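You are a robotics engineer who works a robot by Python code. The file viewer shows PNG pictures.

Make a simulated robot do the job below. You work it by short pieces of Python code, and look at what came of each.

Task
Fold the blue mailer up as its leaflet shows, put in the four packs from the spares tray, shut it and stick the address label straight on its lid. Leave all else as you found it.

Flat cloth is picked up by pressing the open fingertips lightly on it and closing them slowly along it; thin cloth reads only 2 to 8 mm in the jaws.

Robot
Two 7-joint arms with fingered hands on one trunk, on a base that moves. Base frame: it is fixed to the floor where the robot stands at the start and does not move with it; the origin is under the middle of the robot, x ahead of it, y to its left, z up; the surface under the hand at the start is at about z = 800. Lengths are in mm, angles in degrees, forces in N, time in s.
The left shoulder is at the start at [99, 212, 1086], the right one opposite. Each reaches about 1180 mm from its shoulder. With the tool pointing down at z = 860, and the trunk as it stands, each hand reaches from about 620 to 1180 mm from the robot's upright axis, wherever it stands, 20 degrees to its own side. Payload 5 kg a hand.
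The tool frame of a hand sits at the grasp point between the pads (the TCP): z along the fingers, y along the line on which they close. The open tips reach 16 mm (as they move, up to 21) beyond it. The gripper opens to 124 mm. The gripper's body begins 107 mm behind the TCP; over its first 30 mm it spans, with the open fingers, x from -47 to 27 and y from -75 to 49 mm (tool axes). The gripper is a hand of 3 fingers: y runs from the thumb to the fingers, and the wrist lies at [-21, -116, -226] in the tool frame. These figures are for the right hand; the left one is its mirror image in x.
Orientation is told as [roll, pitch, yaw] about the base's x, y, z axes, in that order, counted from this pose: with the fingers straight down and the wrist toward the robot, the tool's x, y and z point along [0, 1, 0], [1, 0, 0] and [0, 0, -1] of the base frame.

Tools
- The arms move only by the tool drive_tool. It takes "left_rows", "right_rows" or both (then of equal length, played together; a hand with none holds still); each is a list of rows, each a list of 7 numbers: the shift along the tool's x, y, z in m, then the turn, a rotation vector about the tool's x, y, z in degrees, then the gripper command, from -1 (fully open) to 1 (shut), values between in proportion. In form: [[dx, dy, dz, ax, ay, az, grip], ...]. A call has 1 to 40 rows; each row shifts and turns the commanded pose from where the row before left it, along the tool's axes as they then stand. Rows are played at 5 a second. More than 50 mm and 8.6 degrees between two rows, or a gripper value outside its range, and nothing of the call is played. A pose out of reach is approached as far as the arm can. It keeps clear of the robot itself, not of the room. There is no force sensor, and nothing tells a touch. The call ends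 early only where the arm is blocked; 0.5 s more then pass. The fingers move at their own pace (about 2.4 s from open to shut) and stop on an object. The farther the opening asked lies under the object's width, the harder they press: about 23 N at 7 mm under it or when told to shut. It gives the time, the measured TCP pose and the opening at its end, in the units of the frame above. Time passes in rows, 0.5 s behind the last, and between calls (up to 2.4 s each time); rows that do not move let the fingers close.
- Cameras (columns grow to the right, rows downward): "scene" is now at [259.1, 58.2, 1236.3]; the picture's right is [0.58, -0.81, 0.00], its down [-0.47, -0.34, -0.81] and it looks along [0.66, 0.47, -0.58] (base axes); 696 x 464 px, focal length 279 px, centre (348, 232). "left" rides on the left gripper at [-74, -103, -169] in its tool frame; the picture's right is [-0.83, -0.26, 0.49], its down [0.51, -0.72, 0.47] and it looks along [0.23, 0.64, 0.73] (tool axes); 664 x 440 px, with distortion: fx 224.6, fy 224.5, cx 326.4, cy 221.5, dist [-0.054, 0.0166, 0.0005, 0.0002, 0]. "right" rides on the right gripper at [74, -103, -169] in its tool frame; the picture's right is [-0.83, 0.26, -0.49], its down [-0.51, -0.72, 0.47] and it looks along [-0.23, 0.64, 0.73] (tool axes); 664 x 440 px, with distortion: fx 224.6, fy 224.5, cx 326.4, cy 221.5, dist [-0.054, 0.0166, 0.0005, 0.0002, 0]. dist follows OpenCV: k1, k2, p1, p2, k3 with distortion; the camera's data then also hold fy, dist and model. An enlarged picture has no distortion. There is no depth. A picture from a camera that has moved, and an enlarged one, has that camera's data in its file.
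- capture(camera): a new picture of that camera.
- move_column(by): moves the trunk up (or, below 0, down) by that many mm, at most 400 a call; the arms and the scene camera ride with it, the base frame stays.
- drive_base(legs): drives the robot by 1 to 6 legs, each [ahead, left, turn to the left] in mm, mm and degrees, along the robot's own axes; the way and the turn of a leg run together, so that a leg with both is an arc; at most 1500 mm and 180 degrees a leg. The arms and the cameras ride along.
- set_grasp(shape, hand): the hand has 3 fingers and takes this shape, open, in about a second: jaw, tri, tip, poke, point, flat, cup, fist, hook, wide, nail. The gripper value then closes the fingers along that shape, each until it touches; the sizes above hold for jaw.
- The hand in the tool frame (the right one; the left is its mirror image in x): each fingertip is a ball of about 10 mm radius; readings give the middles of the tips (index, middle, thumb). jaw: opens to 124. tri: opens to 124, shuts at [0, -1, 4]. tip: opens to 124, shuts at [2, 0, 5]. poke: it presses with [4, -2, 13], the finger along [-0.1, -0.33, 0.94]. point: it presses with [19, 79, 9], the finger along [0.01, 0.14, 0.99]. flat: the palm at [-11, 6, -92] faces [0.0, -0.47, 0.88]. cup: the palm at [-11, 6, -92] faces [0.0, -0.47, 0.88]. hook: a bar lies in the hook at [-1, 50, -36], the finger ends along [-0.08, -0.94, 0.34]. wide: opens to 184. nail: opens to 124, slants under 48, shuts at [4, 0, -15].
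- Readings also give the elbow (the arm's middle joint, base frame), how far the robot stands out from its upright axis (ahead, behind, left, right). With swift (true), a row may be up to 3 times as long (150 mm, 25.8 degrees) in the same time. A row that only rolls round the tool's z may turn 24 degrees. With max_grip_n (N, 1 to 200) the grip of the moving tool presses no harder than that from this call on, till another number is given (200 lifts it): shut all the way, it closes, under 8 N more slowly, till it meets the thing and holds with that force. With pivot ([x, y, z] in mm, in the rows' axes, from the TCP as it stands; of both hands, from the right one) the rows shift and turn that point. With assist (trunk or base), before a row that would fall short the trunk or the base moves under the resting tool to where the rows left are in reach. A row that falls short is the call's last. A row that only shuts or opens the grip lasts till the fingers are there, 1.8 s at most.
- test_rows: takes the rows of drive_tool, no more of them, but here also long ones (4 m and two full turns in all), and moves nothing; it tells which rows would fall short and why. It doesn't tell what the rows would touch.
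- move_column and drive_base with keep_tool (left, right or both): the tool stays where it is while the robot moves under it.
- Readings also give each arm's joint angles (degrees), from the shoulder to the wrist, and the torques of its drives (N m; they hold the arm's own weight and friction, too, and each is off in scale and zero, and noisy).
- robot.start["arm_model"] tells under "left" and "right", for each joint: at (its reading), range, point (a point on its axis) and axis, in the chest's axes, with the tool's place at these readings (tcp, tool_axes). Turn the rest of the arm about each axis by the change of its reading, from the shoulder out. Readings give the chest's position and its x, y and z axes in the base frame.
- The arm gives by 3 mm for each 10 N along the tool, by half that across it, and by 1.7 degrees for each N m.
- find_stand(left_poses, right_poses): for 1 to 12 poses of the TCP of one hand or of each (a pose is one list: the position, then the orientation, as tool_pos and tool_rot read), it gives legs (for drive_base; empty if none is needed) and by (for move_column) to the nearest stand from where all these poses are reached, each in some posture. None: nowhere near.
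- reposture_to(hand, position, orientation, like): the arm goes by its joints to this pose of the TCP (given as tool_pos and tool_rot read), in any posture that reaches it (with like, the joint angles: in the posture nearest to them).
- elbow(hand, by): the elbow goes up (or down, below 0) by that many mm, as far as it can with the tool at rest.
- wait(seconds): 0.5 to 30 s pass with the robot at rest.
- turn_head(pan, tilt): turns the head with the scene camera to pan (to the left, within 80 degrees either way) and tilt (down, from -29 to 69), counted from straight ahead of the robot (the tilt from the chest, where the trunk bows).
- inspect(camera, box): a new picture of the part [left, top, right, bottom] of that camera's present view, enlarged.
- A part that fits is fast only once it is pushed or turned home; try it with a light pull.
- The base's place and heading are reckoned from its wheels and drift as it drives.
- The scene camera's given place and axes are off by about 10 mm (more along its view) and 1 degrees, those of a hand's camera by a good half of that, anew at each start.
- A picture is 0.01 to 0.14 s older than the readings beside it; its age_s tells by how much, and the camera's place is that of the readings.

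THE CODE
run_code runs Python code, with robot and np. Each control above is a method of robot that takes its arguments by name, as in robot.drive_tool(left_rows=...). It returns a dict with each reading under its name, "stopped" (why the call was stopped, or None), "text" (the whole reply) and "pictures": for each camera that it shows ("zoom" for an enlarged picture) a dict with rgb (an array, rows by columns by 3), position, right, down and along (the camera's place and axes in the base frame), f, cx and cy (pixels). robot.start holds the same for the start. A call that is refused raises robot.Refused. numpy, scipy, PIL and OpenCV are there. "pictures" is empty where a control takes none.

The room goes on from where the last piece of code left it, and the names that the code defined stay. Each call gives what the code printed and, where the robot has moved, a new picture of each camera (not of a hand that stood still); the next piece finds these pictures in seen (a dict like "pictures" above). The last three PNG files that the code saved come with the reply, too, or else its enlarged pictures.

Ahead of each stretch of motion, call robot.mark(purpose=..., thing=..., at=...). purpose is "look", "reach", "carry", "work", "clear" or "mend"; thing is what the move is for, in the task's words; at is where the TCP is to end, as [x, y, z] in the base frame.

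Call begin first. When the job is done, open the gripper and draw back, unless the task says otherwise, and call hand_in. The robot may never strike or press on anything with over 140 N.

Request:
begin()

```text
The code runs in /workdir/runs/start0.
t: 0.0
left_tool_pos: [456.9, 649.2, 1031.4]
left_tool_rot: [0.0, 0.0, 0.0]
left_opening: 123.6
left_shape: jaw
left_fingertips: [[-8.9, 71.7, 4.1], [15.3, 71.1, 4.7], [0.2, -71.2, 2.3]]
left_joint angles: [17.9, 64.8, 66.8, 116.4, 81.1, -104.1, 3.1]
left_joint torques: [10.07, 35.59, 13.93, 3.31, 0.08, 1.1, 0.36]
left_elbow: [57.6, 658.3, 916.8]
right_tool_pos: [769.6, 23.1, 1078.1]
right_tool_rot: [0.0, 0.0, -0.1]
right_opening: 123.5
right_shape: jaw
right_fingertips: [[8.4, 70.5, 4.9], [-16.5, 72.6, 4.9], [0.0, -71.8, 1.7]]
right_joint angles: [115.8, 17.6, -48.6, 102.4, 46.4, -115.2, 57.5]
right_joint torques: [61.67, 0.66, 15.13, 2.88, -0.69, 1.04, -0.11]
right_elbow: [560.6, -330.8, 1027.3]
trunk travel left (down, up): [-275.0, 288.0]
robot x, y, heading: [0.0, -0.2, -0.1]
stands out: [865.0, 297.0, 758.0, 417.0]
chest position: [82.8, -1.4, 1097.7]
chest axes: [[0.8074, 0.0, -0.59], [0.0, 1.0, 0.0], [0.59, 0.0, 0.8074]]
head pan, tilt: [35.6, 35.7]
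at 0 s; pictures: scene, right, left
```

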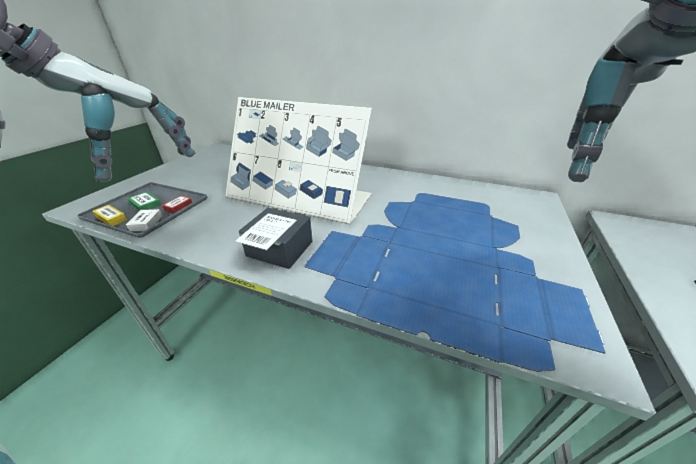

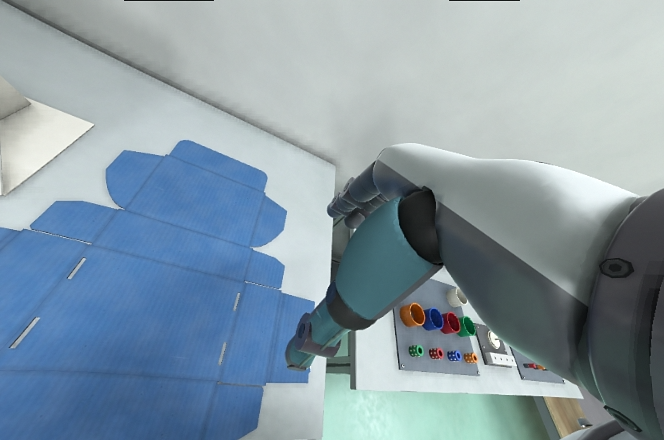

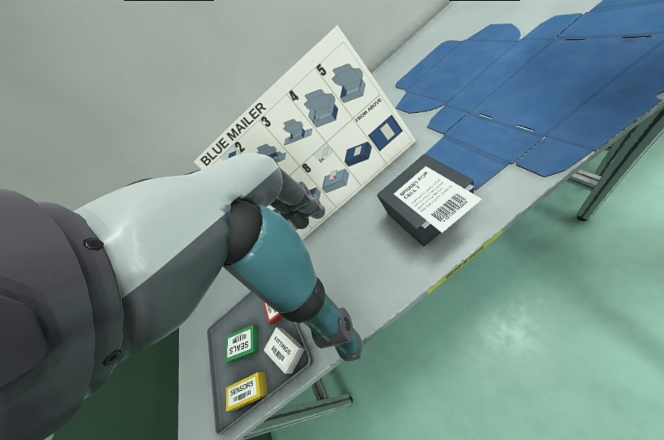

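```python
r=robot.inspect(camera="scene", box=[220,90,380,225])
from PIL import Image
z=r['pictures']['zoom']
print(z['rgb'].shape, {k:v for k,v in z.items() if k!='rgb'})
Image.fromarray(z['rgb']).save('leaf.png')
print(robot.start.keys())
for k,v in robot.start['pictures'].items(): print(k,{a:b for a,b in v.items() if a!='rgb'})
print(robot.start['arm_model'])
print([a for a in dir(robot) if not a.startswith('_')])
```

```text
(464, 696, 3) {'position': array([ 259.1,   58.2, 1236.3]), 'right': array([ 0.5819, -0.8133,  0.    ]), 'down': array([-0.4747, -0.3396, -0.812 ]), 'along': array([ 0.6604,  0.4725, -0.5836]), 'f': 960.4, 'cx': 513.0, 'cy': 488.1, 'age_s': 0.091}
dict_keys(['stopped', 'text', 't', 'left_tool_pos', 'left_tool_rot', 'left_opening', 'left_shape', 'left_fingertips', 'left_joint angles', 'left_joint torques', 'left_elbow', 'right_tool_pos', 'right_tool_rot', 'right_opening', 'right_shape', 'right_fingertips', 'right_joint angles', 'right_joint torques', 'right_elbow', 'trunk travel left (down, up)', 'robot x, y, heading', 'stands out', 'chest position', 'chest axes', 'head pan, tilt', 'pictures', 'arm_model'])
scene {'position': array([ 259.1,   58.2, 1236.3]), 'right': array([ 0.5819, -0.8133,  0.    ]), 'down': array([-0.4747, -0.3396, -0.812 ]), 'along': array([ 0.6604,  0.4725, -0.5836]), 'f': 279.4, 'cx': 348.0, 'cy': 232.0, 'age_s': 0.091}
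right {'position': array([ 667.6,   95.4, 1247.2]), 'right': array([ 0.2626, -0.8302,  0.4917]), 'down': array([-0.7216, -0.5073, -0.4711]), 'along': array([ 0.6405, -0.2312, -0.7324]), 'f': 224.6, 'cx': 326.4, 'cy': 221.5, 'fy': 224.5, 'dist': array([-0.054 ,  0.0166,  0.0005,  0.0002,  0.    ]), 'model': 'radial', 'age_s': 0.116}
left {'position': array([ 354.6,  574.1, 1202.6]), 'right': array([-0.2617, -0.8308, -0.4914]), 'down': array([-0.7208,  0.5067, -0.4729]), 'along': array([ 0.6419,  0.2304, -0.7313]), 'f': 224.6, 'cx': 326.4, 'cy': 221.5, 'fy': 224.5, 'dist': array([-0.054 ,  0.0166,  0.0005,  0.0002,  0.    ]), 'model': 'radial', 'age_s': 0.116}
{'left': {'at': [17.92, 64.79, 66.85, 116.44, 81.1, -104.1, 3.08], 'range': [[-66.0, 170.0], [-23.0, 147.0], [-147.0, 147.0], [2.0, 144.0], [-164.0, 164.0], [-115.0, 115.0], [-172.0, 172.0]], 'point': [[20.0, 127.9, 0.0], [20.0, 211.7, 0.0], [38.8, 341.6, -58.2], [86.9, 658.6, -161.1], [99.7, 686.6, -18.6], [114.0, 670.9, 281.0], [166.6, 670.9, 265.0]], 'axis': [[0.0, -1.0, 0.0], [0.9515, 0.0, 0.3077], [-0.1311, -0.9048, 0.4052], [0.9843, -0.1674, -0.0555], [-0.0474, 0.0522, -0.9975], [-0.0155, -0.9986, -0.0515], [-0.9571, -0.0001, 0.2897]], 'slides': [False, False, False, False, False, False, False], 'tcp': [340.5, 649.6, 167.2], 'tool_axes': [[0.0, 1.0, 0.0001], [0.8074, 0.0, 0.59], [0.59, 0.0001, -0.8074]]}, 'right': {'at': [115.8, 17.64, -48.58, 102.4, 46.41, -115.17, 57.47], 'range': [[-66.0, 170.0], [-23.0, 147.0], [-147.0, 147.0], [2.0, 144.0], [-164.0, 164.0], [-115.0, 115.0], [-172.0, 172.0]], 'point': [[20.0, -128.0, 0.0], [20.0, -211.7, 0.0], [143.1, -255.2, 59.5], [427.5, -331.1, 223.4], [419.4, -228.4, 326.5], [339.6, 0.8, 503.5], [392.3, 0.8, 487.5]], 'axis': [[0.0, -1.0, 0.0], [0.4353, 0.0, -0.9003], [0.858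, -0.3031, 0.4148], [-0.5069, -0.6304, 0.5879], [-0.2656, 0.7631, 0.5892], [0.2444, -0.5379, 0.8068], [0.957, -0.0002, -0.2901]], 'slides': [False, False, False, False, False, False, False], 'tcp': [566.1, 22.1, 389.6], 'tool_axes': [[0.0003, 1.0, 0.0002], [0.8076, -0.0003, 0.5897], [0.5897, 0.0, -0.8076]]}}
['Refused', 'start']
at 0 s; pictures: leaf.png
```

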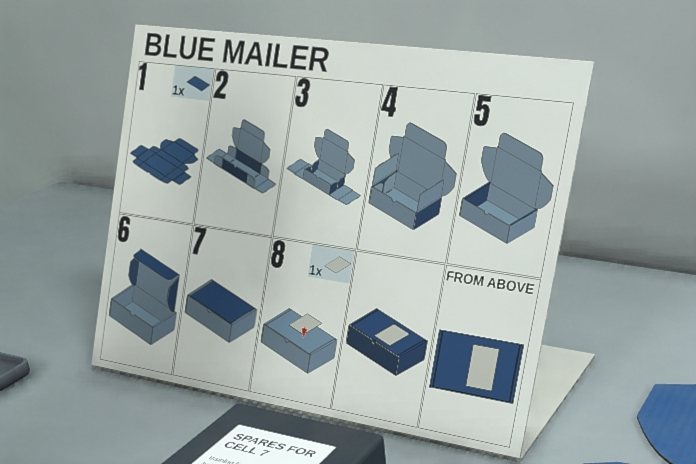

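```python
def zoom(cam,box,name=None):
    r=robot.inspect(camera=cam, box=box)
    z=r['pictures']['zoom']
    if name: Image.fromarray(z['rgb']).save(name)
    return z
z1=zoom('scene',[228,108,308,161],'a.png')
z2=zoom('scene',[290,112,370,165],'b.png')
z3=zoom('scene',[222,152,302,205],'c.png')
```

```text
at 0 s; pictures: a.png, b.png, c.png
```

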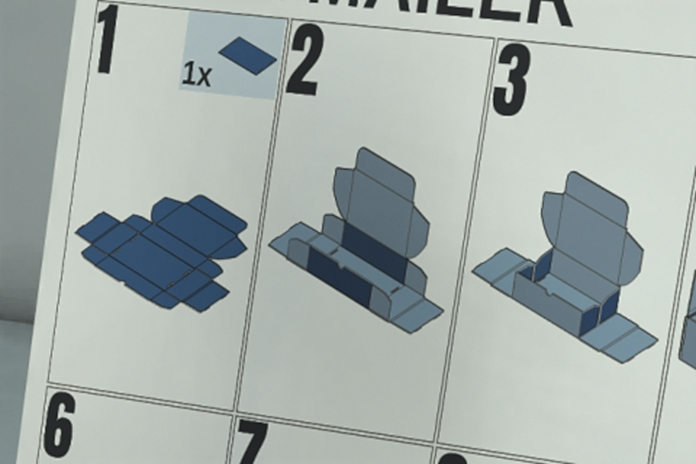

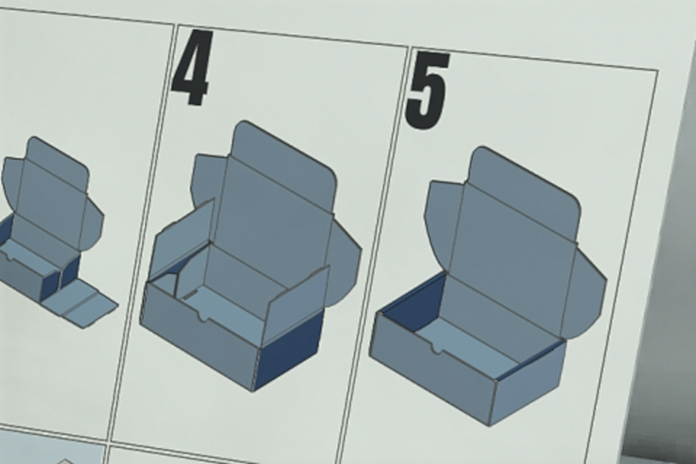

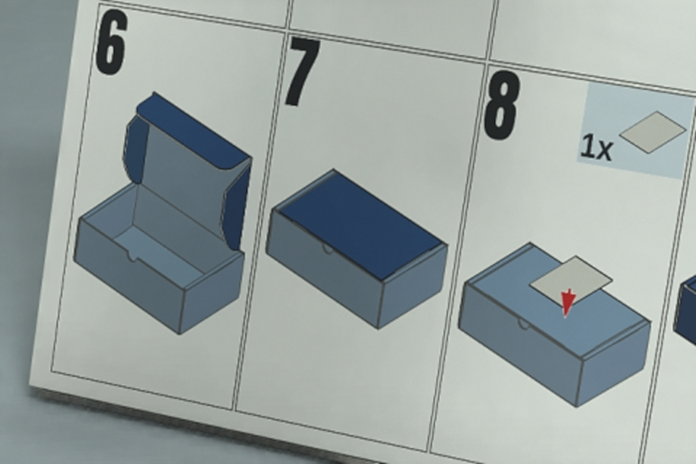

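```python
z1=zoom('scene',[282,162,362,215],'a.png')
z2=zoom('scene',[295,180,615,393],'b.png')
z3=zoom('left',[250,40,430,200],'c.png')
```

```text
at 0 s; pictures: a.png, b.png, c.png
```

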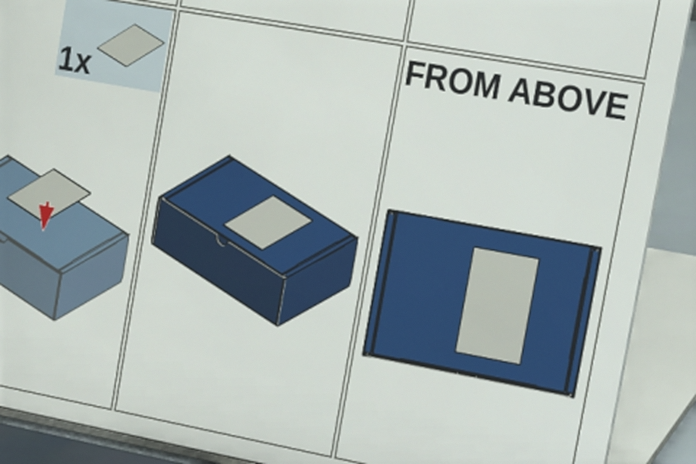

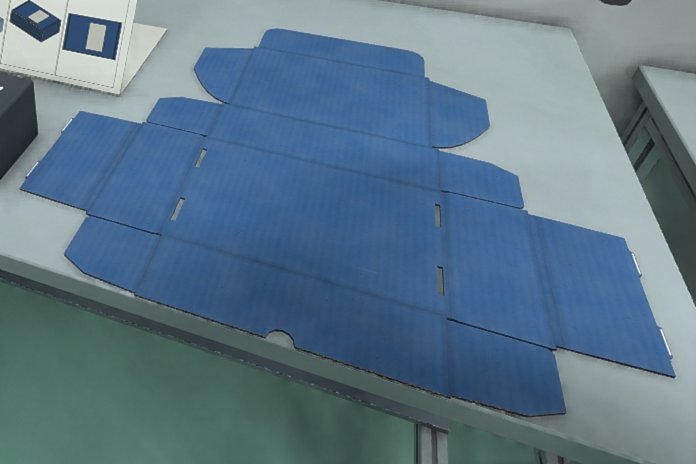

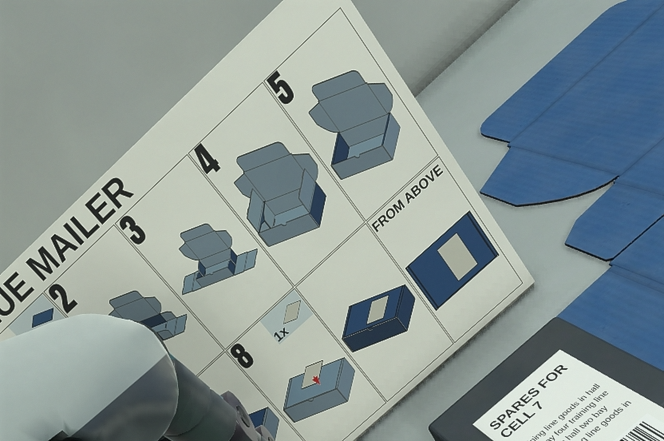

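```python
import cv2, json
def proj(cam,P):
    P=np.asarray(P,float); d=P-cam['position']
    x=d@cam['right']; y=d@cam['down']; z=d@cam['along']
    x=x/z; y=y/z
    if 'dist' in cam and cam['dist'] is not None:
        k1,k2,p1,p2,k3=cam['dist']; r2=x*x+y*y
        f=1+k1*r2+k2*r2**2+k3*r2**3
        x,y=x*f+2*p1*x*y+p2*(r2+2*x*x), y*f+p1*(r2+2*y*y)+2*p2*x*y
    u=cam['f']*x+cam['cx']; v=cam.get('fy',cam['f'])*y+cam['cy']
    return np.stack([np.where(z>1,u,-1e4),np.where(z>1,v,-1e4)],-1)
def ray(cam,uv):
    u,v=uv
    x=(u-cam['cx'])/cam['f']; y=(v-cam['cy'])/cam.get('fy',cam['f'])
    if 'dist' in cam and cam['dist'] is not None:
        p=cv2.undistortPointsIter(np.array([[[x,y]]],float),np.eye(3),np.array(cam['dist'],float),None,None,(3,50,1e-9))[0,0]; x,y=p
    d=cam['right']*x+cam['down']*y+cam['along']
    return d/np.linalg.norm(d)
def onz(cam,uv,z):
    d=ray(cam,uv); return cam['position']+d*(z-cam['position'][2])/d[2]
def tri(obs):
    A=np.zeros((3,3)); b=np.zeros(3)
    for cam,uv in obs:
        d=ray(cam,uv); M=np.eye(3)-np.outer(d,d); A+=M; b+=M@cam['position']
    P=np.linalg.solve(A,b)
    res=[np.linalg.norm((np.eye(3)-np.outer(ray(c,u),ray(c,u)))@(P-c['position'])) for c,u in obs]
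    return P,res
def ortho(cam,z,xr,yr,s=1.0,grid=50):
    # image: up = +x, left = +y
    xs=np.arange(xr[1],xr[0],-1/s); ys=np.arange(yr[1],yr[0],-1/s)
    X,Y=np.meshgrid(xs,ys,indexing='ij')
    uv=proj(cam,np.stack([X,Y,np.full_like(X,z)],-1)).astype(np.float32)
    im=cv2.remap(np.ascontiguousarray(cam['rgb']),uv[...,0]-0.0,uv[...,1]-0.0,cv2.INTER_CUBIC)
    if grid:
        for x in range(int(np.ceil(xr[0]/grid))*grid,int(xr[1]),grid):
            r=int(round((xr[1]-x)*s)); cv2.line(im,(0,r),(12,r),(255,255,0),1); cv2.putText(im,str(x),(14,r+4),0,0.38,(255,255,0),1)
            for y in range(int(np.ceil(yr[0]/grid))*grid,int(yr[1]),grid):
                c=int(round((yr[1]-y)*s)); cv2.circle(im,(c,r),1,(255,0,0),-1)
        for y in range(int(np.ceil(yr[0]/grid))*grid,int(yr[1]),grid):
            c=int(round((yr[1]-y)*s)); cv2.line(im,(c,0),(c,12),(255,255,0),1); cv2.putText(im,str(y),(c-12,24),0,0.38,(255,255,0),1)
    return im
def save(im,name): Image.fromarray(im).save(name)
S0=robot.start['pictures']
zs=zoom('scene',[295,180,615,393])
zr=zoom('right',[0,120,340,440])
save(ortho(zs,800,(450,1150),(-250,550),1.3),'a.png')
save(ortho(S0['right'],800,(450,1150),(-250,550),1.3),'b.png')
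save(ortho(S0['left'],800,(450,1150),(-250,950),0.9),'c.png')
```

```text
at 0 s; pictures: a.png, b.png, c.png
```

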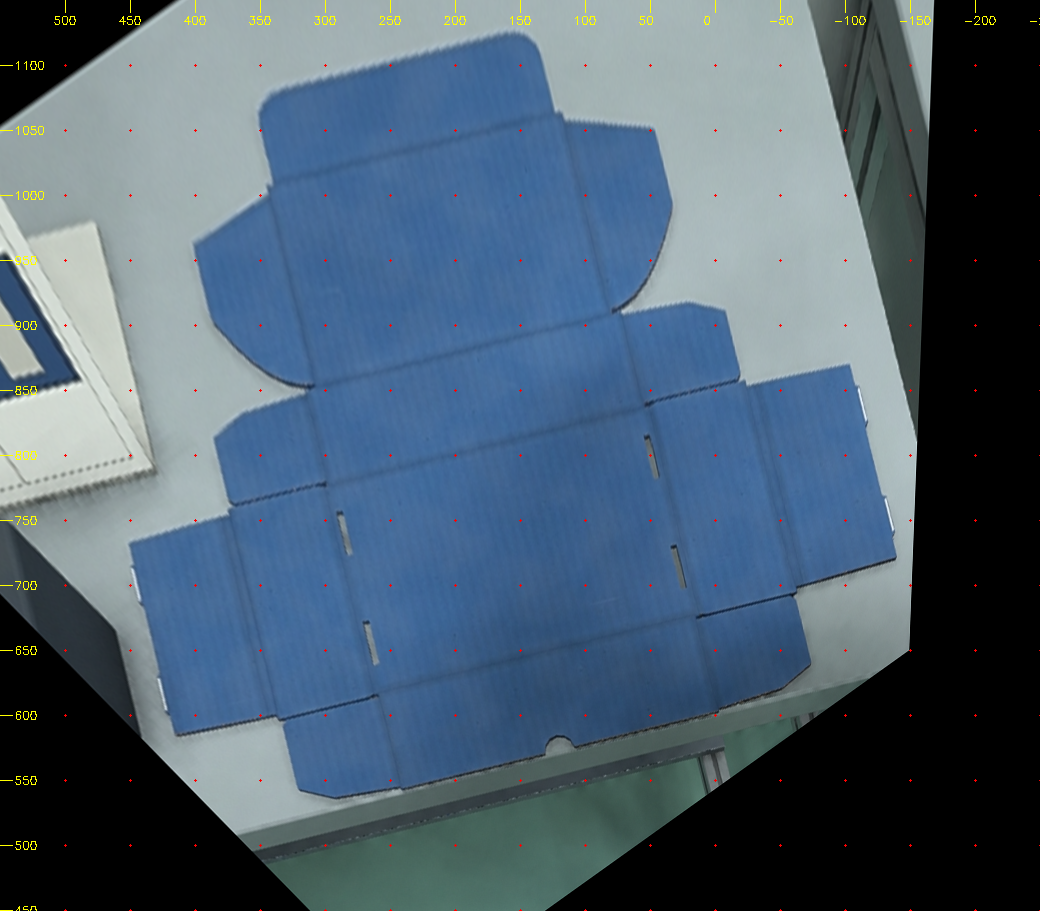

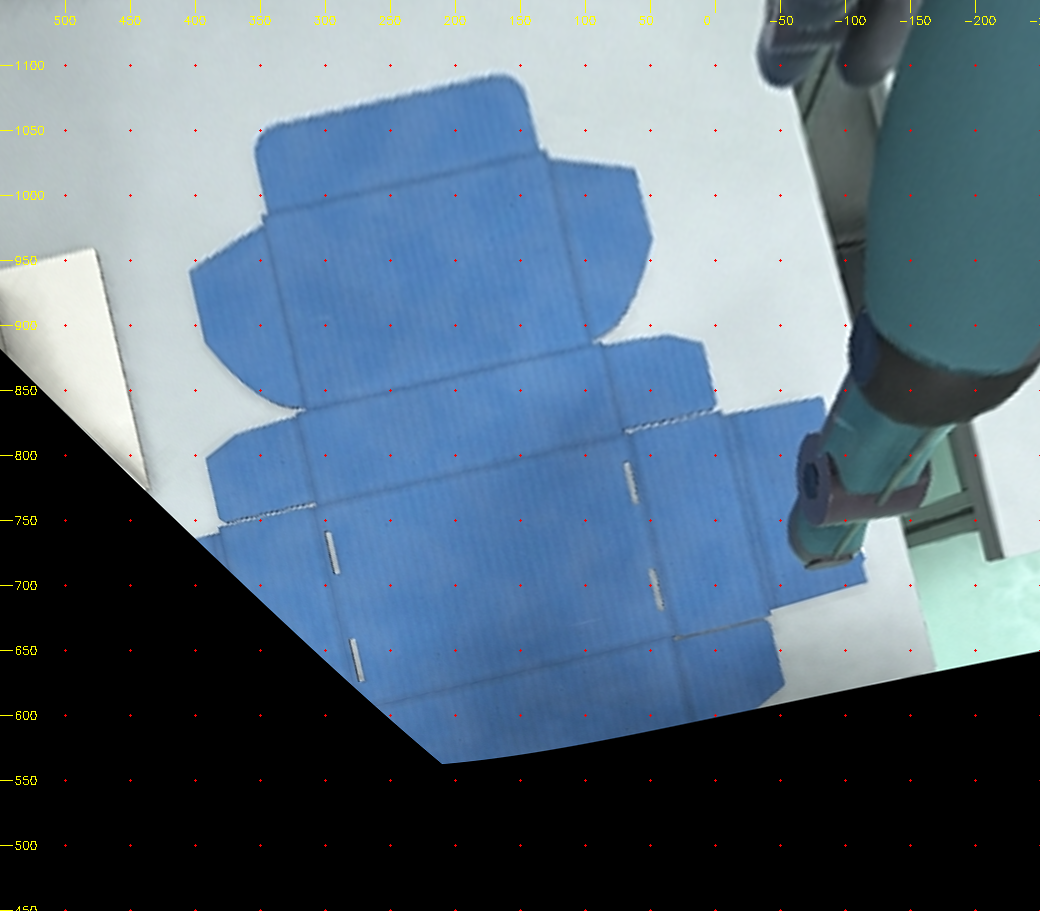

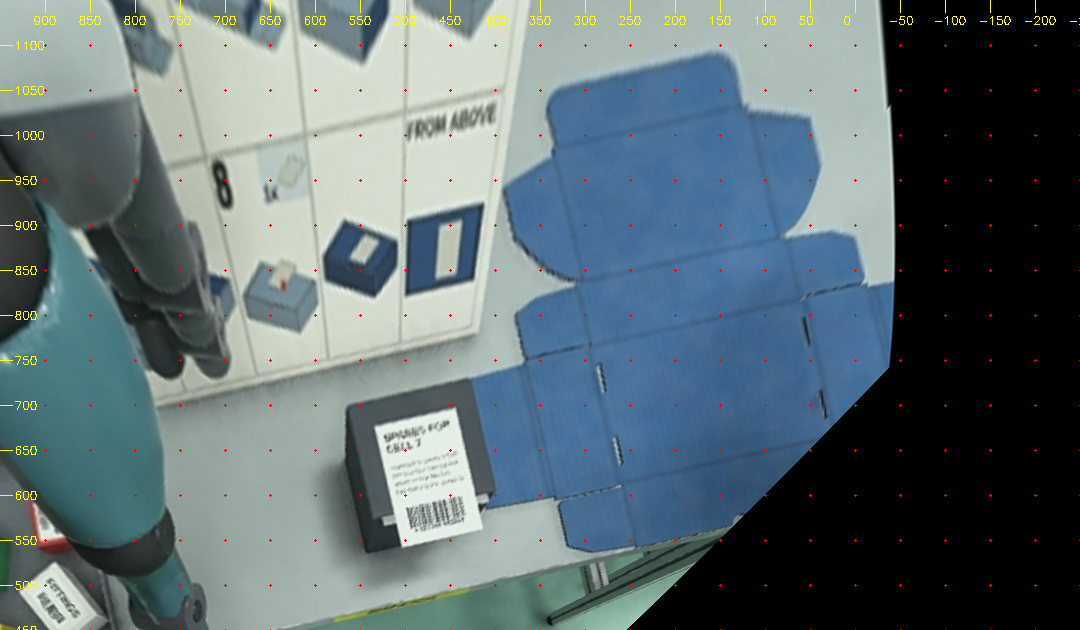

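```python
z1=zoom('scene',[520,280,636,380],'a.png')
z2=zoom('scene',[370,290,486,367],'b.png')
z3=zoom('scene',[290,225,406,322],'c.png')
```

```text
at 0 s; pictures: a.png, b.png, c.png
```

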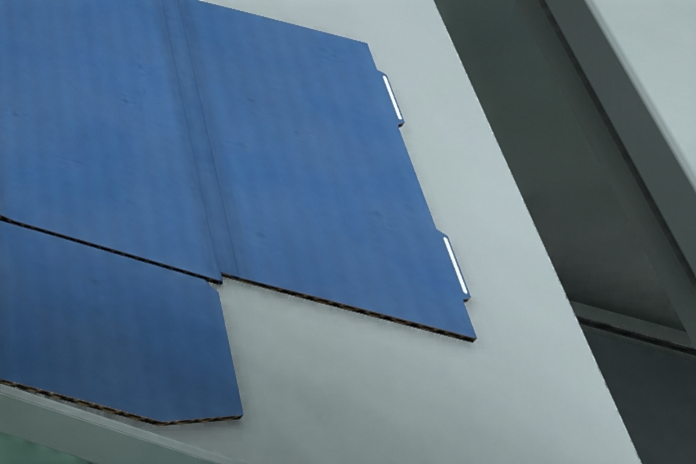

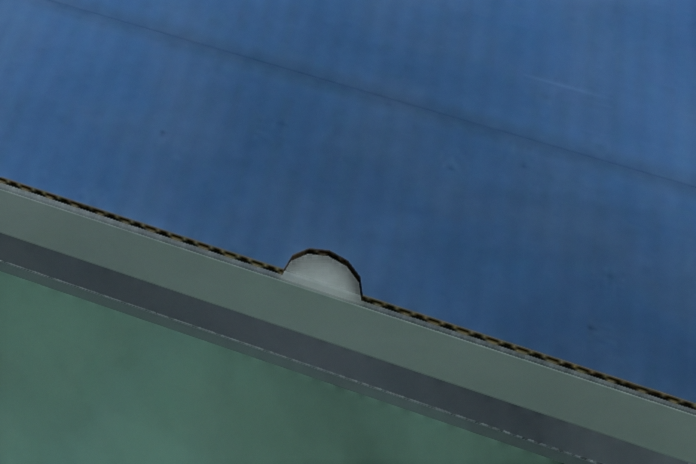

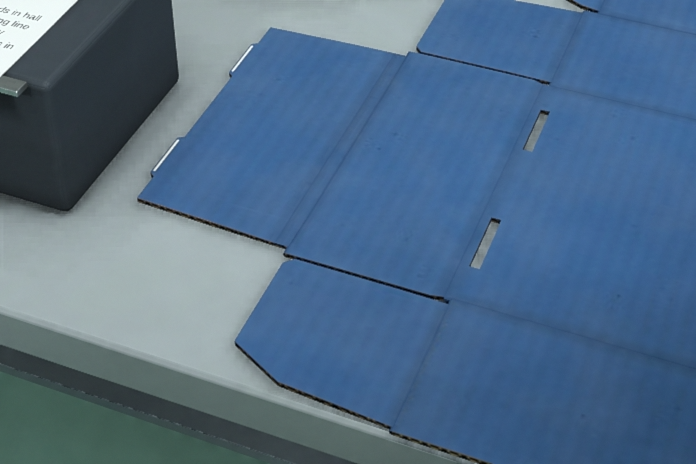

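```python
z1=zoom('scene',[215,195,331,272],'a.png')
z2=zoom('scene',[70,165,216,250],'b.png')
z3=zoom('left',[360,140,510,260],'c.png')
```

```text
at 0 s; pictures: a.png, b.png, c.png
```

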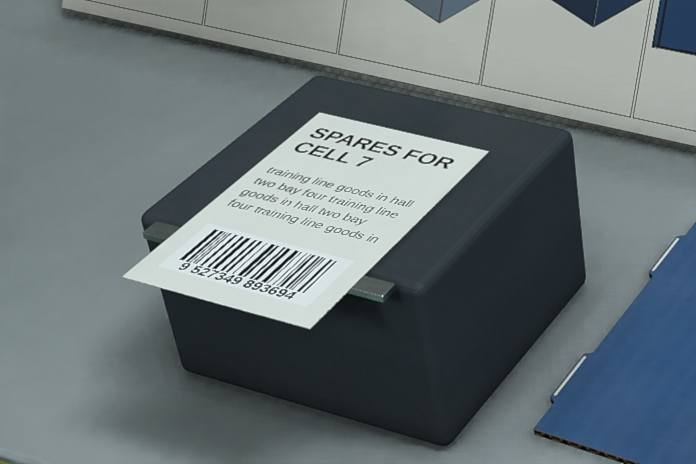

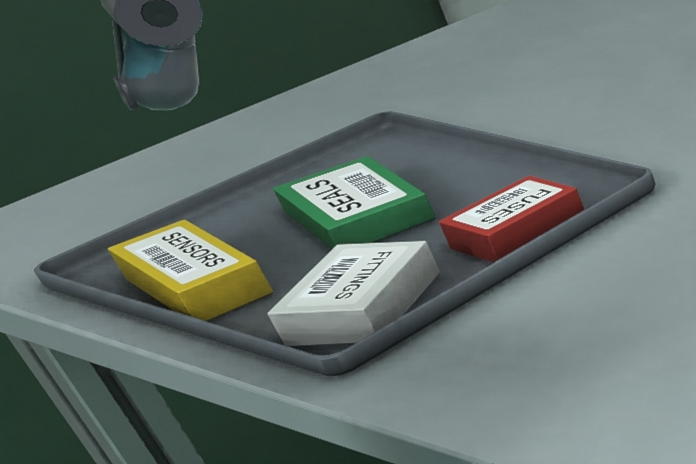

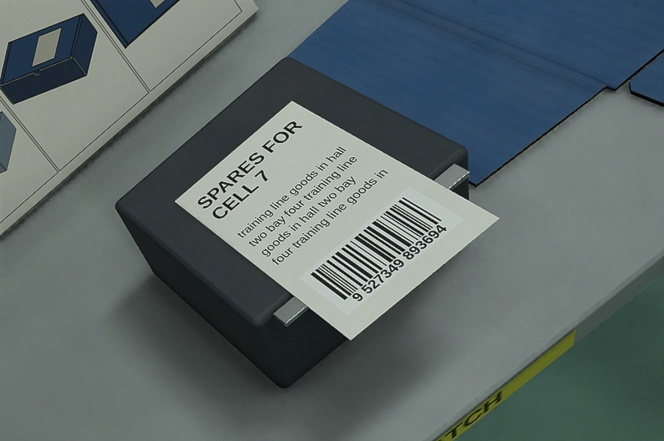

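```python
def tiles(cam,box,n=(2,2),pad=6):
    l,t,r,b=box; out=[]
    for i in range(n[0]):
        for j in range(n[1]):
            bx=[l+(r-l)*i/n[0]-pad,t+(b-t)*j/n[1]-pad,l+(r-l)*(i+1)/n[0]+pad,t+(b-t)*(j+1)/n[1]+pad]
            W,H=(696,464) if cam=='scene' else (664,440)
            bx=[int(max(0,bx[0])),int(max(0,bx[1])),int(min(W,bx[2])),int(min(H,bx[3]))]
            out.append(zoom(cam,bx))
    return out
TS=tiles('scene',[220,180,660,420],(3,3))
TR=tiles('right',[0,90,345,440],(3,3))
TL=tiles('left',[370,0,664,250],(2,2))
for t in TR[:3]: print({k:v for k,v in t.items() if k!='rgb'})
def sample(cams,P):
    out=np.zeros(P.shape[:-1]+(3,),np.uint8); best=np.full(P.shape[:-1],-1e9)
    for c in cams:
        uv=proj(c,P).astype(np.float32); H,W=c['rgb'].shape[:2]
        m=np.minimum(np.minimum(uv[...,0],W-1-uv[...,0]),np.minimum(uv[...,1],H-1-uv[...,1]))
        im=cv2.remap(np.ascontiguousarray(c['rgb']),uv[...,0]-0.5,uv[...,1]-0.5,cv2.INTER_CUBIC)
        sel=(m>0)&(m>best); out[sel]=im[sel]; best[sel]=m[sel]
    return out
def orthoF(cams,O,ex,ey,xr,yr,s=1.0,grid=50):
    xs=np.arange(xr[1],xr[0],-1/s); ys=np.arange(yr[1],yr[0],-1/s)
    X,Y=np.meshgrid(xs,ys,indexing='ij')
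    P=np.array(O)+X[...,None]*np.array(ex)+Y[...,None]*np.array(ey)
    im=sample(cams,P)
    if grid:
        for x in range(int(np.ceil(xr[0]/grid))*grid,int(xr[1]),grid):
            r=int(round((xr[1]-x)*s)); cv2.line(im,(0,r),(12,r),(255,255,0),1); cv2.putText(im,str(x),(14,r+4),0,0.38,(255,255,0),1)
            for y in range(int(np.ceil(yr[0]/grid))*grid,int(yr[1]),grid):
                c=int(round((yr[1]-y)*s)); cv2.circle(im,(c,r),1,(255,0,0),-1)
        for y in range(int(np.ceil(yr[0]/grid))*grid,int(yr[1]),grid):
            c=int(round((yr[1]-y)*s)); cv2.line(im,(c,0),(c,12),(255,255,0),1); cv2.putText(im,str(y),(c-12,24),0,0.38,(255,255,0),1)
    return im
a=np.radians(13.3); ex=np.array([np.cos(a),np.sin(a),0]); ey=np.array([-np.sin(a),np.cos(a),0])
save(orthoF(TR,[712,168,803],ex,ey,(-200,420),(-340,340),1.7),'a.png')
save(orthoF(TS,[712,168,803],ex,ey,(-200,420),(-340,340),1.7),'b.png')
save(orthoF(TL,[712,168,803],ex,ey,(-200,420),(-340,340),1.7),'c.png')
```

```text
{'position': array([ 667.6,   95.4, 1247.2]), 'right': array([ 0.2626, -0.8302,  0.4917]), 'down': array([-0.7216, -0.5073, -0.4711]), 'along': array([ 0.6405, -0.2312, -0.7324]), 'f': 738.2, 'cx': 1148.9, 'cy': 473.3, 'age_s': 0.116}
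{'position': array([ 667.6,   95.4, 1247.2]), 'right': array([ 0.2626, -0.8302,  0.4917]), 'down': array([-0.7216, -0.5073, -0.4711]), 'along': array([ 0.6405, -0.2312, -0.7324]), 'f': 733.2, 'cx': 1141.0, 'cy': 74.0, 'age_s': 0.116}
{'position': array([ 667.6,   95.4, 1247.2]), 'right': array([ 0.2626, -0.8302,  0.4917]), 'down': array([-0.7216, -0.5073, -0.4711]), 'along': array([ 0.6405, -0.2312, -0.7324]), 'f': 764.6, 'cx': 1189.9, 'cy': -335.4, 'age_s': 0.116}
at 0 s; pictures: a.png, b.png, c.png
```

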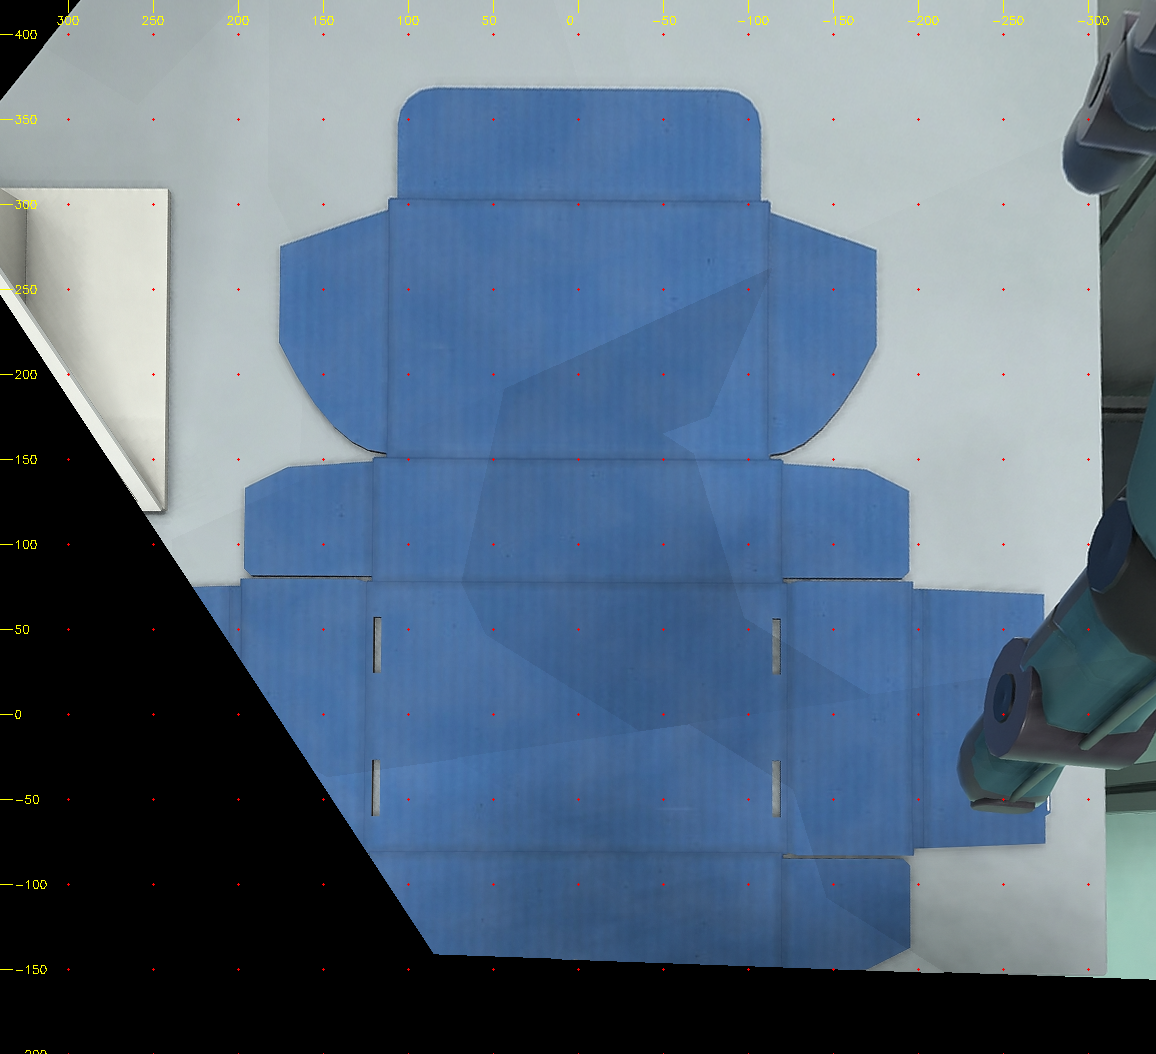

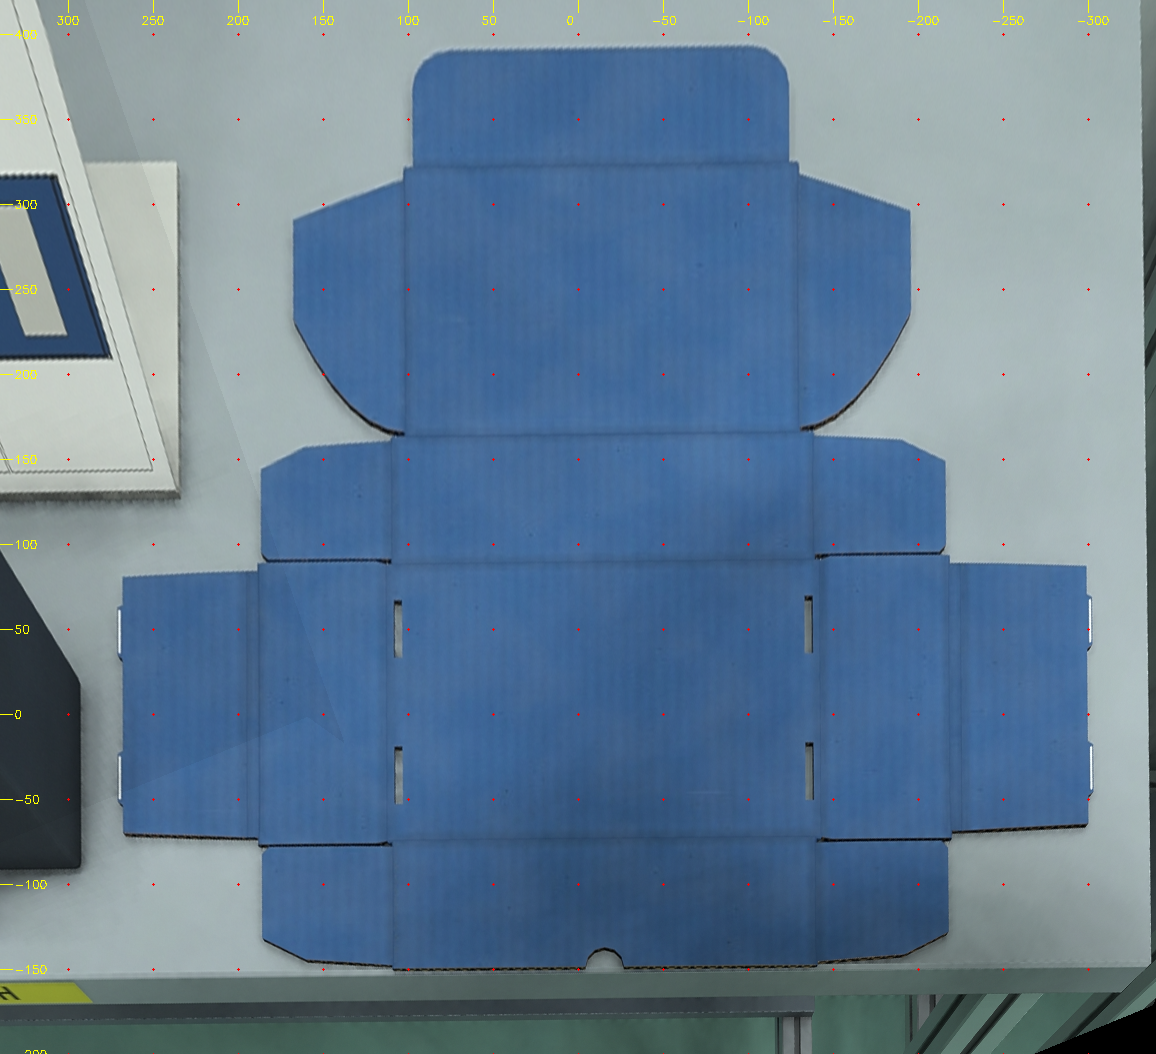

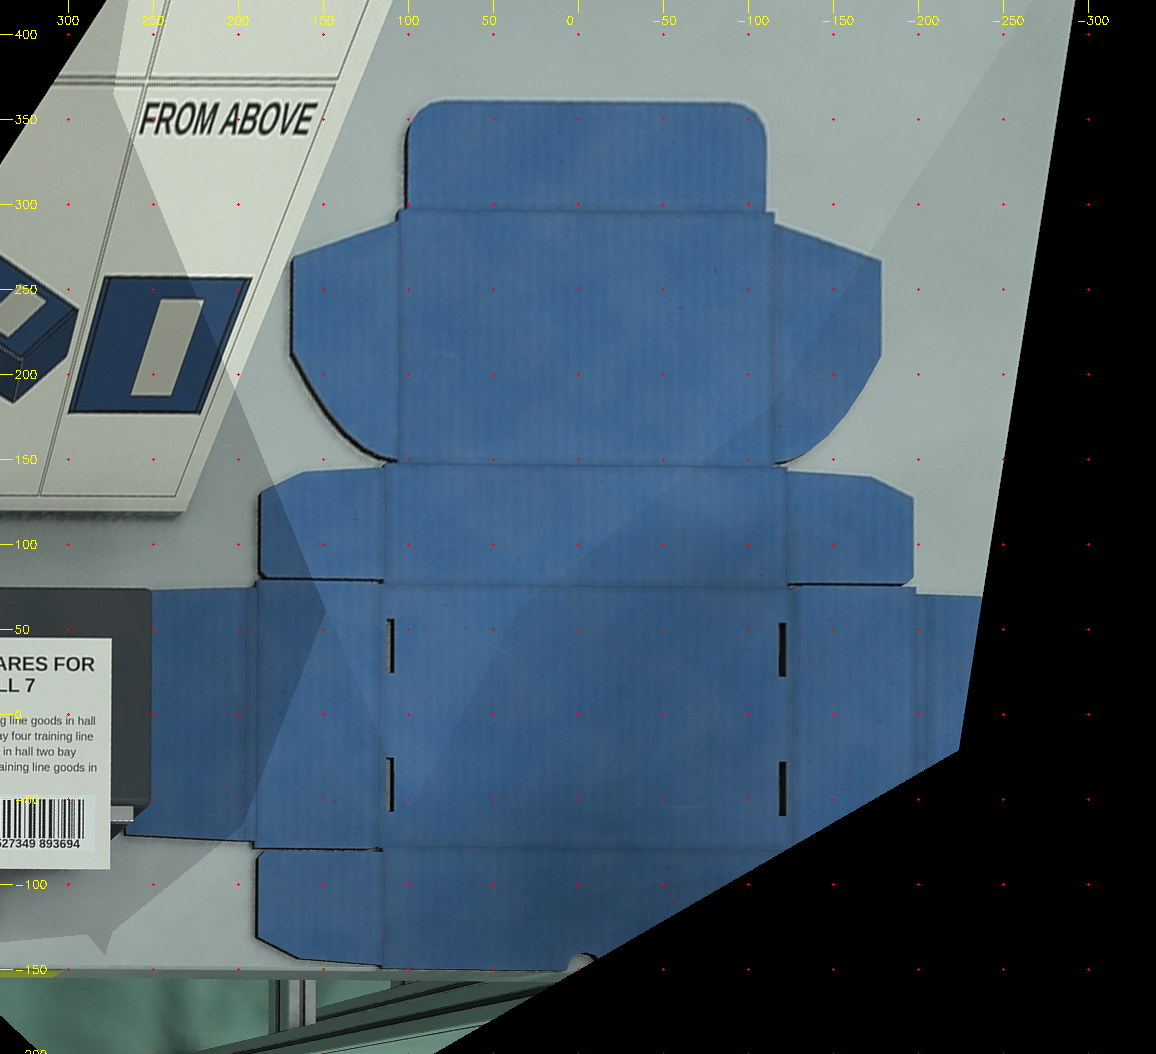

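```python
from scipy.spatial.transform import Rotation as Rot, Slerp
from scipy.optimize import least_squares
R0=np.array([[0,1,0],[1,0,0],[0,0,-1.]]).T   # columns: tool axes
def rpy2R(r): return Rot.from_euler('xyz',r,degrees=True).as_matrix()@R0
def R2rpy(R): return Rot.from_matrix(R@R0.T).as_euler('xyz',degrees=True)
def rot(ax,deg):
    ax={'x':[1,0,0],'y':[0,1,0],'z':[0,0,1]}.get(ax,ax) if isinstance(ax,str) else ax
    ax=np.array(ax,float); return Rot.from_rotvec(ax/np.linalg.norm(ax)*np.radians(deg)).as_matrix()
AM=robot.start['arm_model']
def rodr(a,t):
    K=np.array([[0,-a[2],a[1]],[a[2],0,-a[0]],[-a[1],a[0],0]]); return np.eye(3)+np.sin(t)*K+(1-np.cos(t))*K@K
for h in AM:
    AM[h]['ax']=np.array([np.array(a)/np.linalg.norm(a) for a in AM[h]['axis']]); AM[h]['pt']=np.array(AM[h]['point'])
def fk(h,q,chest):
    m=AM[h]; R=np.eye(3); p=np.zeros(3); pts=[]; axs=[]
    for i in range(7):
        pts.append(R@m['pt'][i]+p); axs.append(R@m['ax'][i])
        Ri=rodr(m['ax'][i],np.radians(q[i]-m['at'][i])); pi=m['pt'][i]-Ri@m['pt'][i]
        p=R@pi+p; R=R@Ri
    cp,cR=chest
    return cR@(R@np.array(m['tcp'])+p)+cp, cR@R@np.array(m['tool_axes']).T, np.array(pts)@cR.T+cp, np.array(axs)@cR.T
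def chest_of(r): return np.array(r['chest position']), np.array(r['chest axes']).T
CH=chest_of(robot.start)
def ik(h,P,R,q0,chest=None,w=0.02):
    chest=chest or CH
    rg=np.array(AM[h]['range']); q0=np.clip(q0,rg[:,0]+1.1,rg[:,1]-1.1)
    def f(q):
        p,Rq,_,_=fk(h,q,chest)
        return np.r_[p-P,Rot.from_matrix(Rq@R.T).as_rotvec()*200,w*(q-q0)]
    s=least_squares(f,q0,bounds=(rg[:,0]+1,rg[:,1]-1),max_nfev=60)
    return s.x,np.linalg.norm(s.fun[:6])
for h in ['left','right']:
    p,R,pts,axs=fk(h,robot.start[h+'_joint angles'],CH); print(p,R2rpy(R)); print(pts.round())
q0=np.array(robot.start['right_joint angles'])
for D in [650,750,850]:
  for name,P,R in [('down',[D,-100,840],rpy2R([0,0,0])),('yaw90',[D,-120,840],rpy2R([0,0,90])),('yaw90 far',[D-60,-350,800],rpy2R([0,-30,90])),('roll45',[D,-170,840],rpy2R([45,0,0])),('fwd45',[D-160,-60,780],rpy2R([0,-45,0])),('roll80',[D+150,-130,850],rpy2R([75,0,0]))]:
    q,e=ik('right',np.array(P,float),R,np.array([70,30,-30,90,30,-60,30.]))
    print(D,name,q.round(),round(e,1),fk('right',q,CH)[2][3].round())
print(robot.start['text'])
```

```text
[ 456.50769627  648.27731479 1031.37948863] [-0.03447051  0.07194954  0.01595349]
[[  99.  126. 1086.]
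 [  99.  210. 1086.]
 [  80.  340. 1028.]
 [  58.  657.  916.]
 [ 152.  685. 1024.]
 [ 341.  670. 1257.]
 [ 374.  670. 1213.]]
[ 769.54109415   21.09354553 1078.12750443] [-0.01550712  0.03517652 -0.02165633]
[[  99. -129. 1086.]
 [  99. -213. 1086.]
 [ 233. -257. 1061.]
 [ 560. -332. 1026.]
 [ 614. -229. 1114.]
 [ 654.   -0. 1304.]
 [ 687.   -0. 1260.]]
650 down [  76.   29.  -35.  131.   28. -113.   50.] 0.0 [ 397. -429.  778.]
650 yaw90 [ 80.  36. -29. 112.  85. -97. -34.] 0.0 [ 396. -478.  818.]
650 yaw90 far [  49.   40.   12.  102.  111. -102.  -63.] 0.0 [ 214. -529.  744.]
650 roll45 [ 49.  40.  -3. 128.  62. -72.  51.] 0.0 [ 213. -521.  736.]
650 fwd45 [ 32.  31. -58. 143. -69. -74.  65.] 42.2 [  87. -431.  659.]
650 roll80 [ 57.  23.  -3. 102.  77. -60.  38.] 0.0 [ 292. -395.  686.]
750 down [  82.   27.  -36.  117.   28. -106.   44.] 0.0 [ 430. -411.  800.]
750 yaw90 [  86.   29.  -29.   95.   81. -100.  -43.] 0.0 [ 446. -428.  834.]
750 yaw90 far [  64.   42.   -2.   86.  110. -100.  -68.] 0.1 [ 297. -530.  785.]
750 roll45 [ 61.  37. -11. 114.  62. -71.  46.] 0.0 [ 291. -496.  749.]
750 fwd45 [ 32.  21. -37. 143. -40. -64.  45.] 0.0 [  97. -368.  632.]
750 roll80 [ 69.  18.  -4.  85.  77. -62.  30.] 0.0 [ 374. -357.  720.]
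850 down [ 87.  23. -37. 101.  27. -98.  38.] 0.0 [ 466. -382.  827.]
850 yaw90 [  94.   21.  -29.   75.   76. -101.  -54.] 0.0 [ 497. -370.  869.]
850 yaw90 far [  78.   32.   -2.   67.   98. -108.  -74.] 0.1 [ 399. -464.  808.]
850 roll45 [ 71.  31. -14.  98.  62. -71.  38.] 0.0 [ 364. -453.  766.]
850 fwd45 [ 43.  20. -34. 132. -32. -62.  44.] 0.0 [ 181. -355.  635.]
850 roll80 [ 81.  13.  -2.  63.  76. -63.  19.] 0.0 [ 456. -316.  782.]
t: 0.0
left_tool_pos: [456.9, 649.2, 1031.4]
left_tool_rot: [0.0, 0.0, 0.0]
left_opening: 123.6
left_shape: jaw
left_fingertips: [[-8.9, 71.7, 4.1], [15.3, 71.1, 4.7], [0.2, -71.2, 2.3]]
left_joint angles: [17.9, 64.8, 66.8, 116.4, 81.1, -104.1, 3.1]
left_joint torques: [10.07, 35.59, 13.93, 3.31, 0.08, 1.1, 0.36]
left_elbow: [57.6, 658.3, 916.8]
right_tool_pos: [769.6, 23.1, 1078.1]
right_tool_rot: [0.0, 0.0, -0.1]
right_opening: 123.5
right_shape: jaw
right_fingertips: [[8.4, 70.5, 4.9], [-16.5, 72.6, 4.9], [0.0, -71.8, 1.7]]
right_joint angles: [115.8, 17.6, -48.6, 102.4, 46.4, -115.2, 57.5]
right_joint torques: [61.67, 0.66, 15.13, 2.88, -0.69, 1.04, -0.11]
right_elbow: [560.6, -330.8, 1027.3]
trunk travel left (down, up): [-275.0, 288.0]
robot x, y, heading: [0.0, -0.2, -0.1]
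stands out: [865.0, 297.0, 758.0, 417.0]
chest position: [82.8, -1.4, 1097.7]
chest axes: [[0.8074, 0.0, -0.59], [0.0, 1.0, 0.0], [0.59, 0.0, 0.8074]]
head pan, tilt: [35.6, 35.7]
at 0 s; pictures: none, as the robot has not moved
```

```python
def margin(h,q):
    rg=np.array(AM[h]['range']); return np.minimum(q-rg[:,0],rg[:,1]-q).min()
def ik_best(h,P,R,chest=None):
    best=None
    for s in ([70,30,-30,90,30,-60,30.],[50,50,-10,100,70,-70,0.],[60,60,-60,100,0,-50,0]):
        s=np.array(s,float)
        if h=='left': s=s*np.array([1,1,-1,1,-1,1,-1])
        q,e=ik(h,np.array(P,float),R,s,chest)
        sc=e*10-min(margin(h,q),25)
        if best is None or sc<best[0]: best=(sc,q,e)
    return best[1],best[2]
for dz in [0,130]:
 ch=(CH[0]+[0,0,dz],CH[1])
 for D in [780,850]:
  for name,P,R in [('down',[D,-100,810],rpy2R([0,0,0])),('drag',[D+150,-50,810],rpy2R([0,0,30])),('yaw90',[D,-120,840],rpy2R([0,0,90])),('yaw90 far',[D-60,-350,800],rpy2R([0,-30,90])),('roll45',[D,-170,840],rpy2R([45,0,0])),('fwd45',[D-160,-60,780],rpy2R([0,-45,0])),('back',[D+130,-100,850],rpy2R([0,-50,90])),('label',[D+0,-330,870],rpy2R([0,-85,0])),('label2',[D+0,-330,870],rpy2R([0,-85,0])@rot('z',180))]:
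    q,e=ik_best('right',P,R,ch)
    print(dz,D,name,q.round(),round(e,1),'m',round(margin('right',q)),fk('right',q,ch)[2][3].round())
print(robot.find_stand(right_poses=[[780,-100,810,0,0,0],[780,-120,840,0,0,90],[720,-350,800,0,-30,90],[620,-60,780,0,-45,0],[910,-100,850,0,-50,90]]))
```

```text
0 780 down [  80.   26.  -36.  112.   26. -101.   42.] 0.0 m 14 [ 426. -405.  792.]
0 780 drag [ 93.  19. -39.  81.  44. -80.   6.] 0.0 m 35 [ 499. -346.  858.]
0 780 yaw90 [ 91.  31. -37.  90.  86. -94. -46.] 0.0 m 21 [ 461. -442.  870.]
0 780 yaw90 far [  68.   41.   -5.   81.  110. -100.  -70.] 0.0 m 15 [ 323. -525.  798.]
0 780 roll45 [ 64.  35. -12. 110.  62. -71.  44.] 0.0 m 34 [ 313. -484.  753.]
0 780 fwd45 [ 39.  24. -39. 140. -38. -67.  48.] 0.0 m 4 [ 145. -390.  642.]
0 780 back [ 89.  12.  -4.  51.  99. -95. -76.] 0.0 m 20 [ 496. -308.  834.]
0 780 label [ 35.  14.   7. 114.  10.   8.   6.] 0.0 m 30 [ 129. -336.  623.]
0 780 label2 [  77.   64.  -44.  126.   36.  -72. -125.] 0.0 m 18 [ 272. -631.  927.]
0 850 down [ 85.  23. -37. 101.  26. -95.  38.] 0.0 m 20 [ 455. -384.  813.]
0 850 drag [ 98.  13. -37.  64.  44. -75.  -2.] 0.0 m 36 [ 529. -301.  893.]
0 850 yaw90 [ 96.  24. -35.  75.  81. -97. -54.] 0.0 m 18 [ 497. -391.  886.]
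0 850 yaw90 far [  79.   36.   -8.   67.  103. -104.  -75.] 0.0 m 11 [ 390. -488.  822.]
0 850 roll45 [ 71.  31. -14.  98.  62. -71.  38.] 0.0 m 44 [ 364. -453.  766.]
0 850 fwd45 [ 45.  23. -36. 132. -32. -64.  48.] 0.0 m 12 [ 197. -378.  646.]
0 850 back [111.  10. -16.   9. 104. -96. -97.] 4.3 m 7 [ 564. -283.  992.]
0 850 label [ 44.  15.   5. 105.  11.   9.   5.] 0.0 m 38 [ 196. -336.  632.]
0 850 label2 [  84.   58.  -48.  116.   37.  -70. -130.] 0.0 m 28 [ 318. -606.  920.]
130 780 down [ 70.  26. -38. 108.  18. -89.  41.] 0.0 m 26 [ 368. -404.  868.]
130 780 drag [ 86.  19. -41.  76.  41. -69.   3.] 0.0 m 42 [ 467. -343.  937.]
130 780 yaw90 [ 83.  31. -39.  87.  81. -87. -53.] 0.0 m 28 [ 426. -441.  949.]
130 780 yaw90 far [ 64.  42. -15.  73. 111. -93. -85.] 0.0 m 22 [ 300. -529.  916.]
130 780 roll45 [ 55.  34. -14. 104.  61. -60.  35.] 0.0 m 40 [ 263. -472.  847.]
130 780 fwd45 [ 33.  29. -43. 127. -51. -57.  67.] 0.0 m 17 [ 104. -421.  784.]
130 780 back [ 88.  10.  -3.  36.  95. -96. -92.] 0.0 m 19 [ 494. -293.  956.]
130 780 label [ 32.  15.   4. 101.  14.  25.   2.] 0.0 m 38 [ 103. -337.  752.]
130 780 label2 [  70.   62.  -51.  120.   23.  -61. -120.] 0.0 m 24 [ 255. -624. 1023.]
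130 850 down [ 76.  23. -38.  97.  20. -84.  38.] 0.0 m 31 [ 406. -380.  887.]
130 850 drag [ 92.  12. -39.  59.  42. -65.  -5.] 0.0 m 35 [ 505. -293.  972.]
130 850 yaw90 [ 88.  24. -36.  72.  77. -90. -61.] 0.0 m 25 [ 468. -387.  963.]
130 850 yaw90 far [  74.   32.   -8.   58.   98. -103.  -88.] 0.0 m 12 [ 380. -462.  918.]
130 850 roll45 [ 63.  29. -16.  92.  61. -61.  29.] 0.0 m 52 [ 321. -440.  856.]
130 850 fwd45 [ 37.  23. -38. 121. -46. -51.  62.] 0.0 m 23 [ 137. -383.  769.]
130 850 back [ 104.   10.  -32.    9.  120.  -89. -106.] 25.1 m 7 [ 548. -281. 1062.]
130 850 label [41. 15.  1. 92. 15. 26.  1.] 0.0 m 38 [ 173. -340.  759.]
130 850 label2 [  77.   57.  -55.  110.   26.  -59. -124.] 0.0 m 34 [ 301. -599. 1016.]
{'stopped': None, 'text': 'legs: [[150.0, -150.0, 0.0]]\nby: 0.0', 'legs': [[150.0, -150.0, 0.0]], 'by': 0.0, 'pictures': {}}
at 0 s; pictures: scene
```

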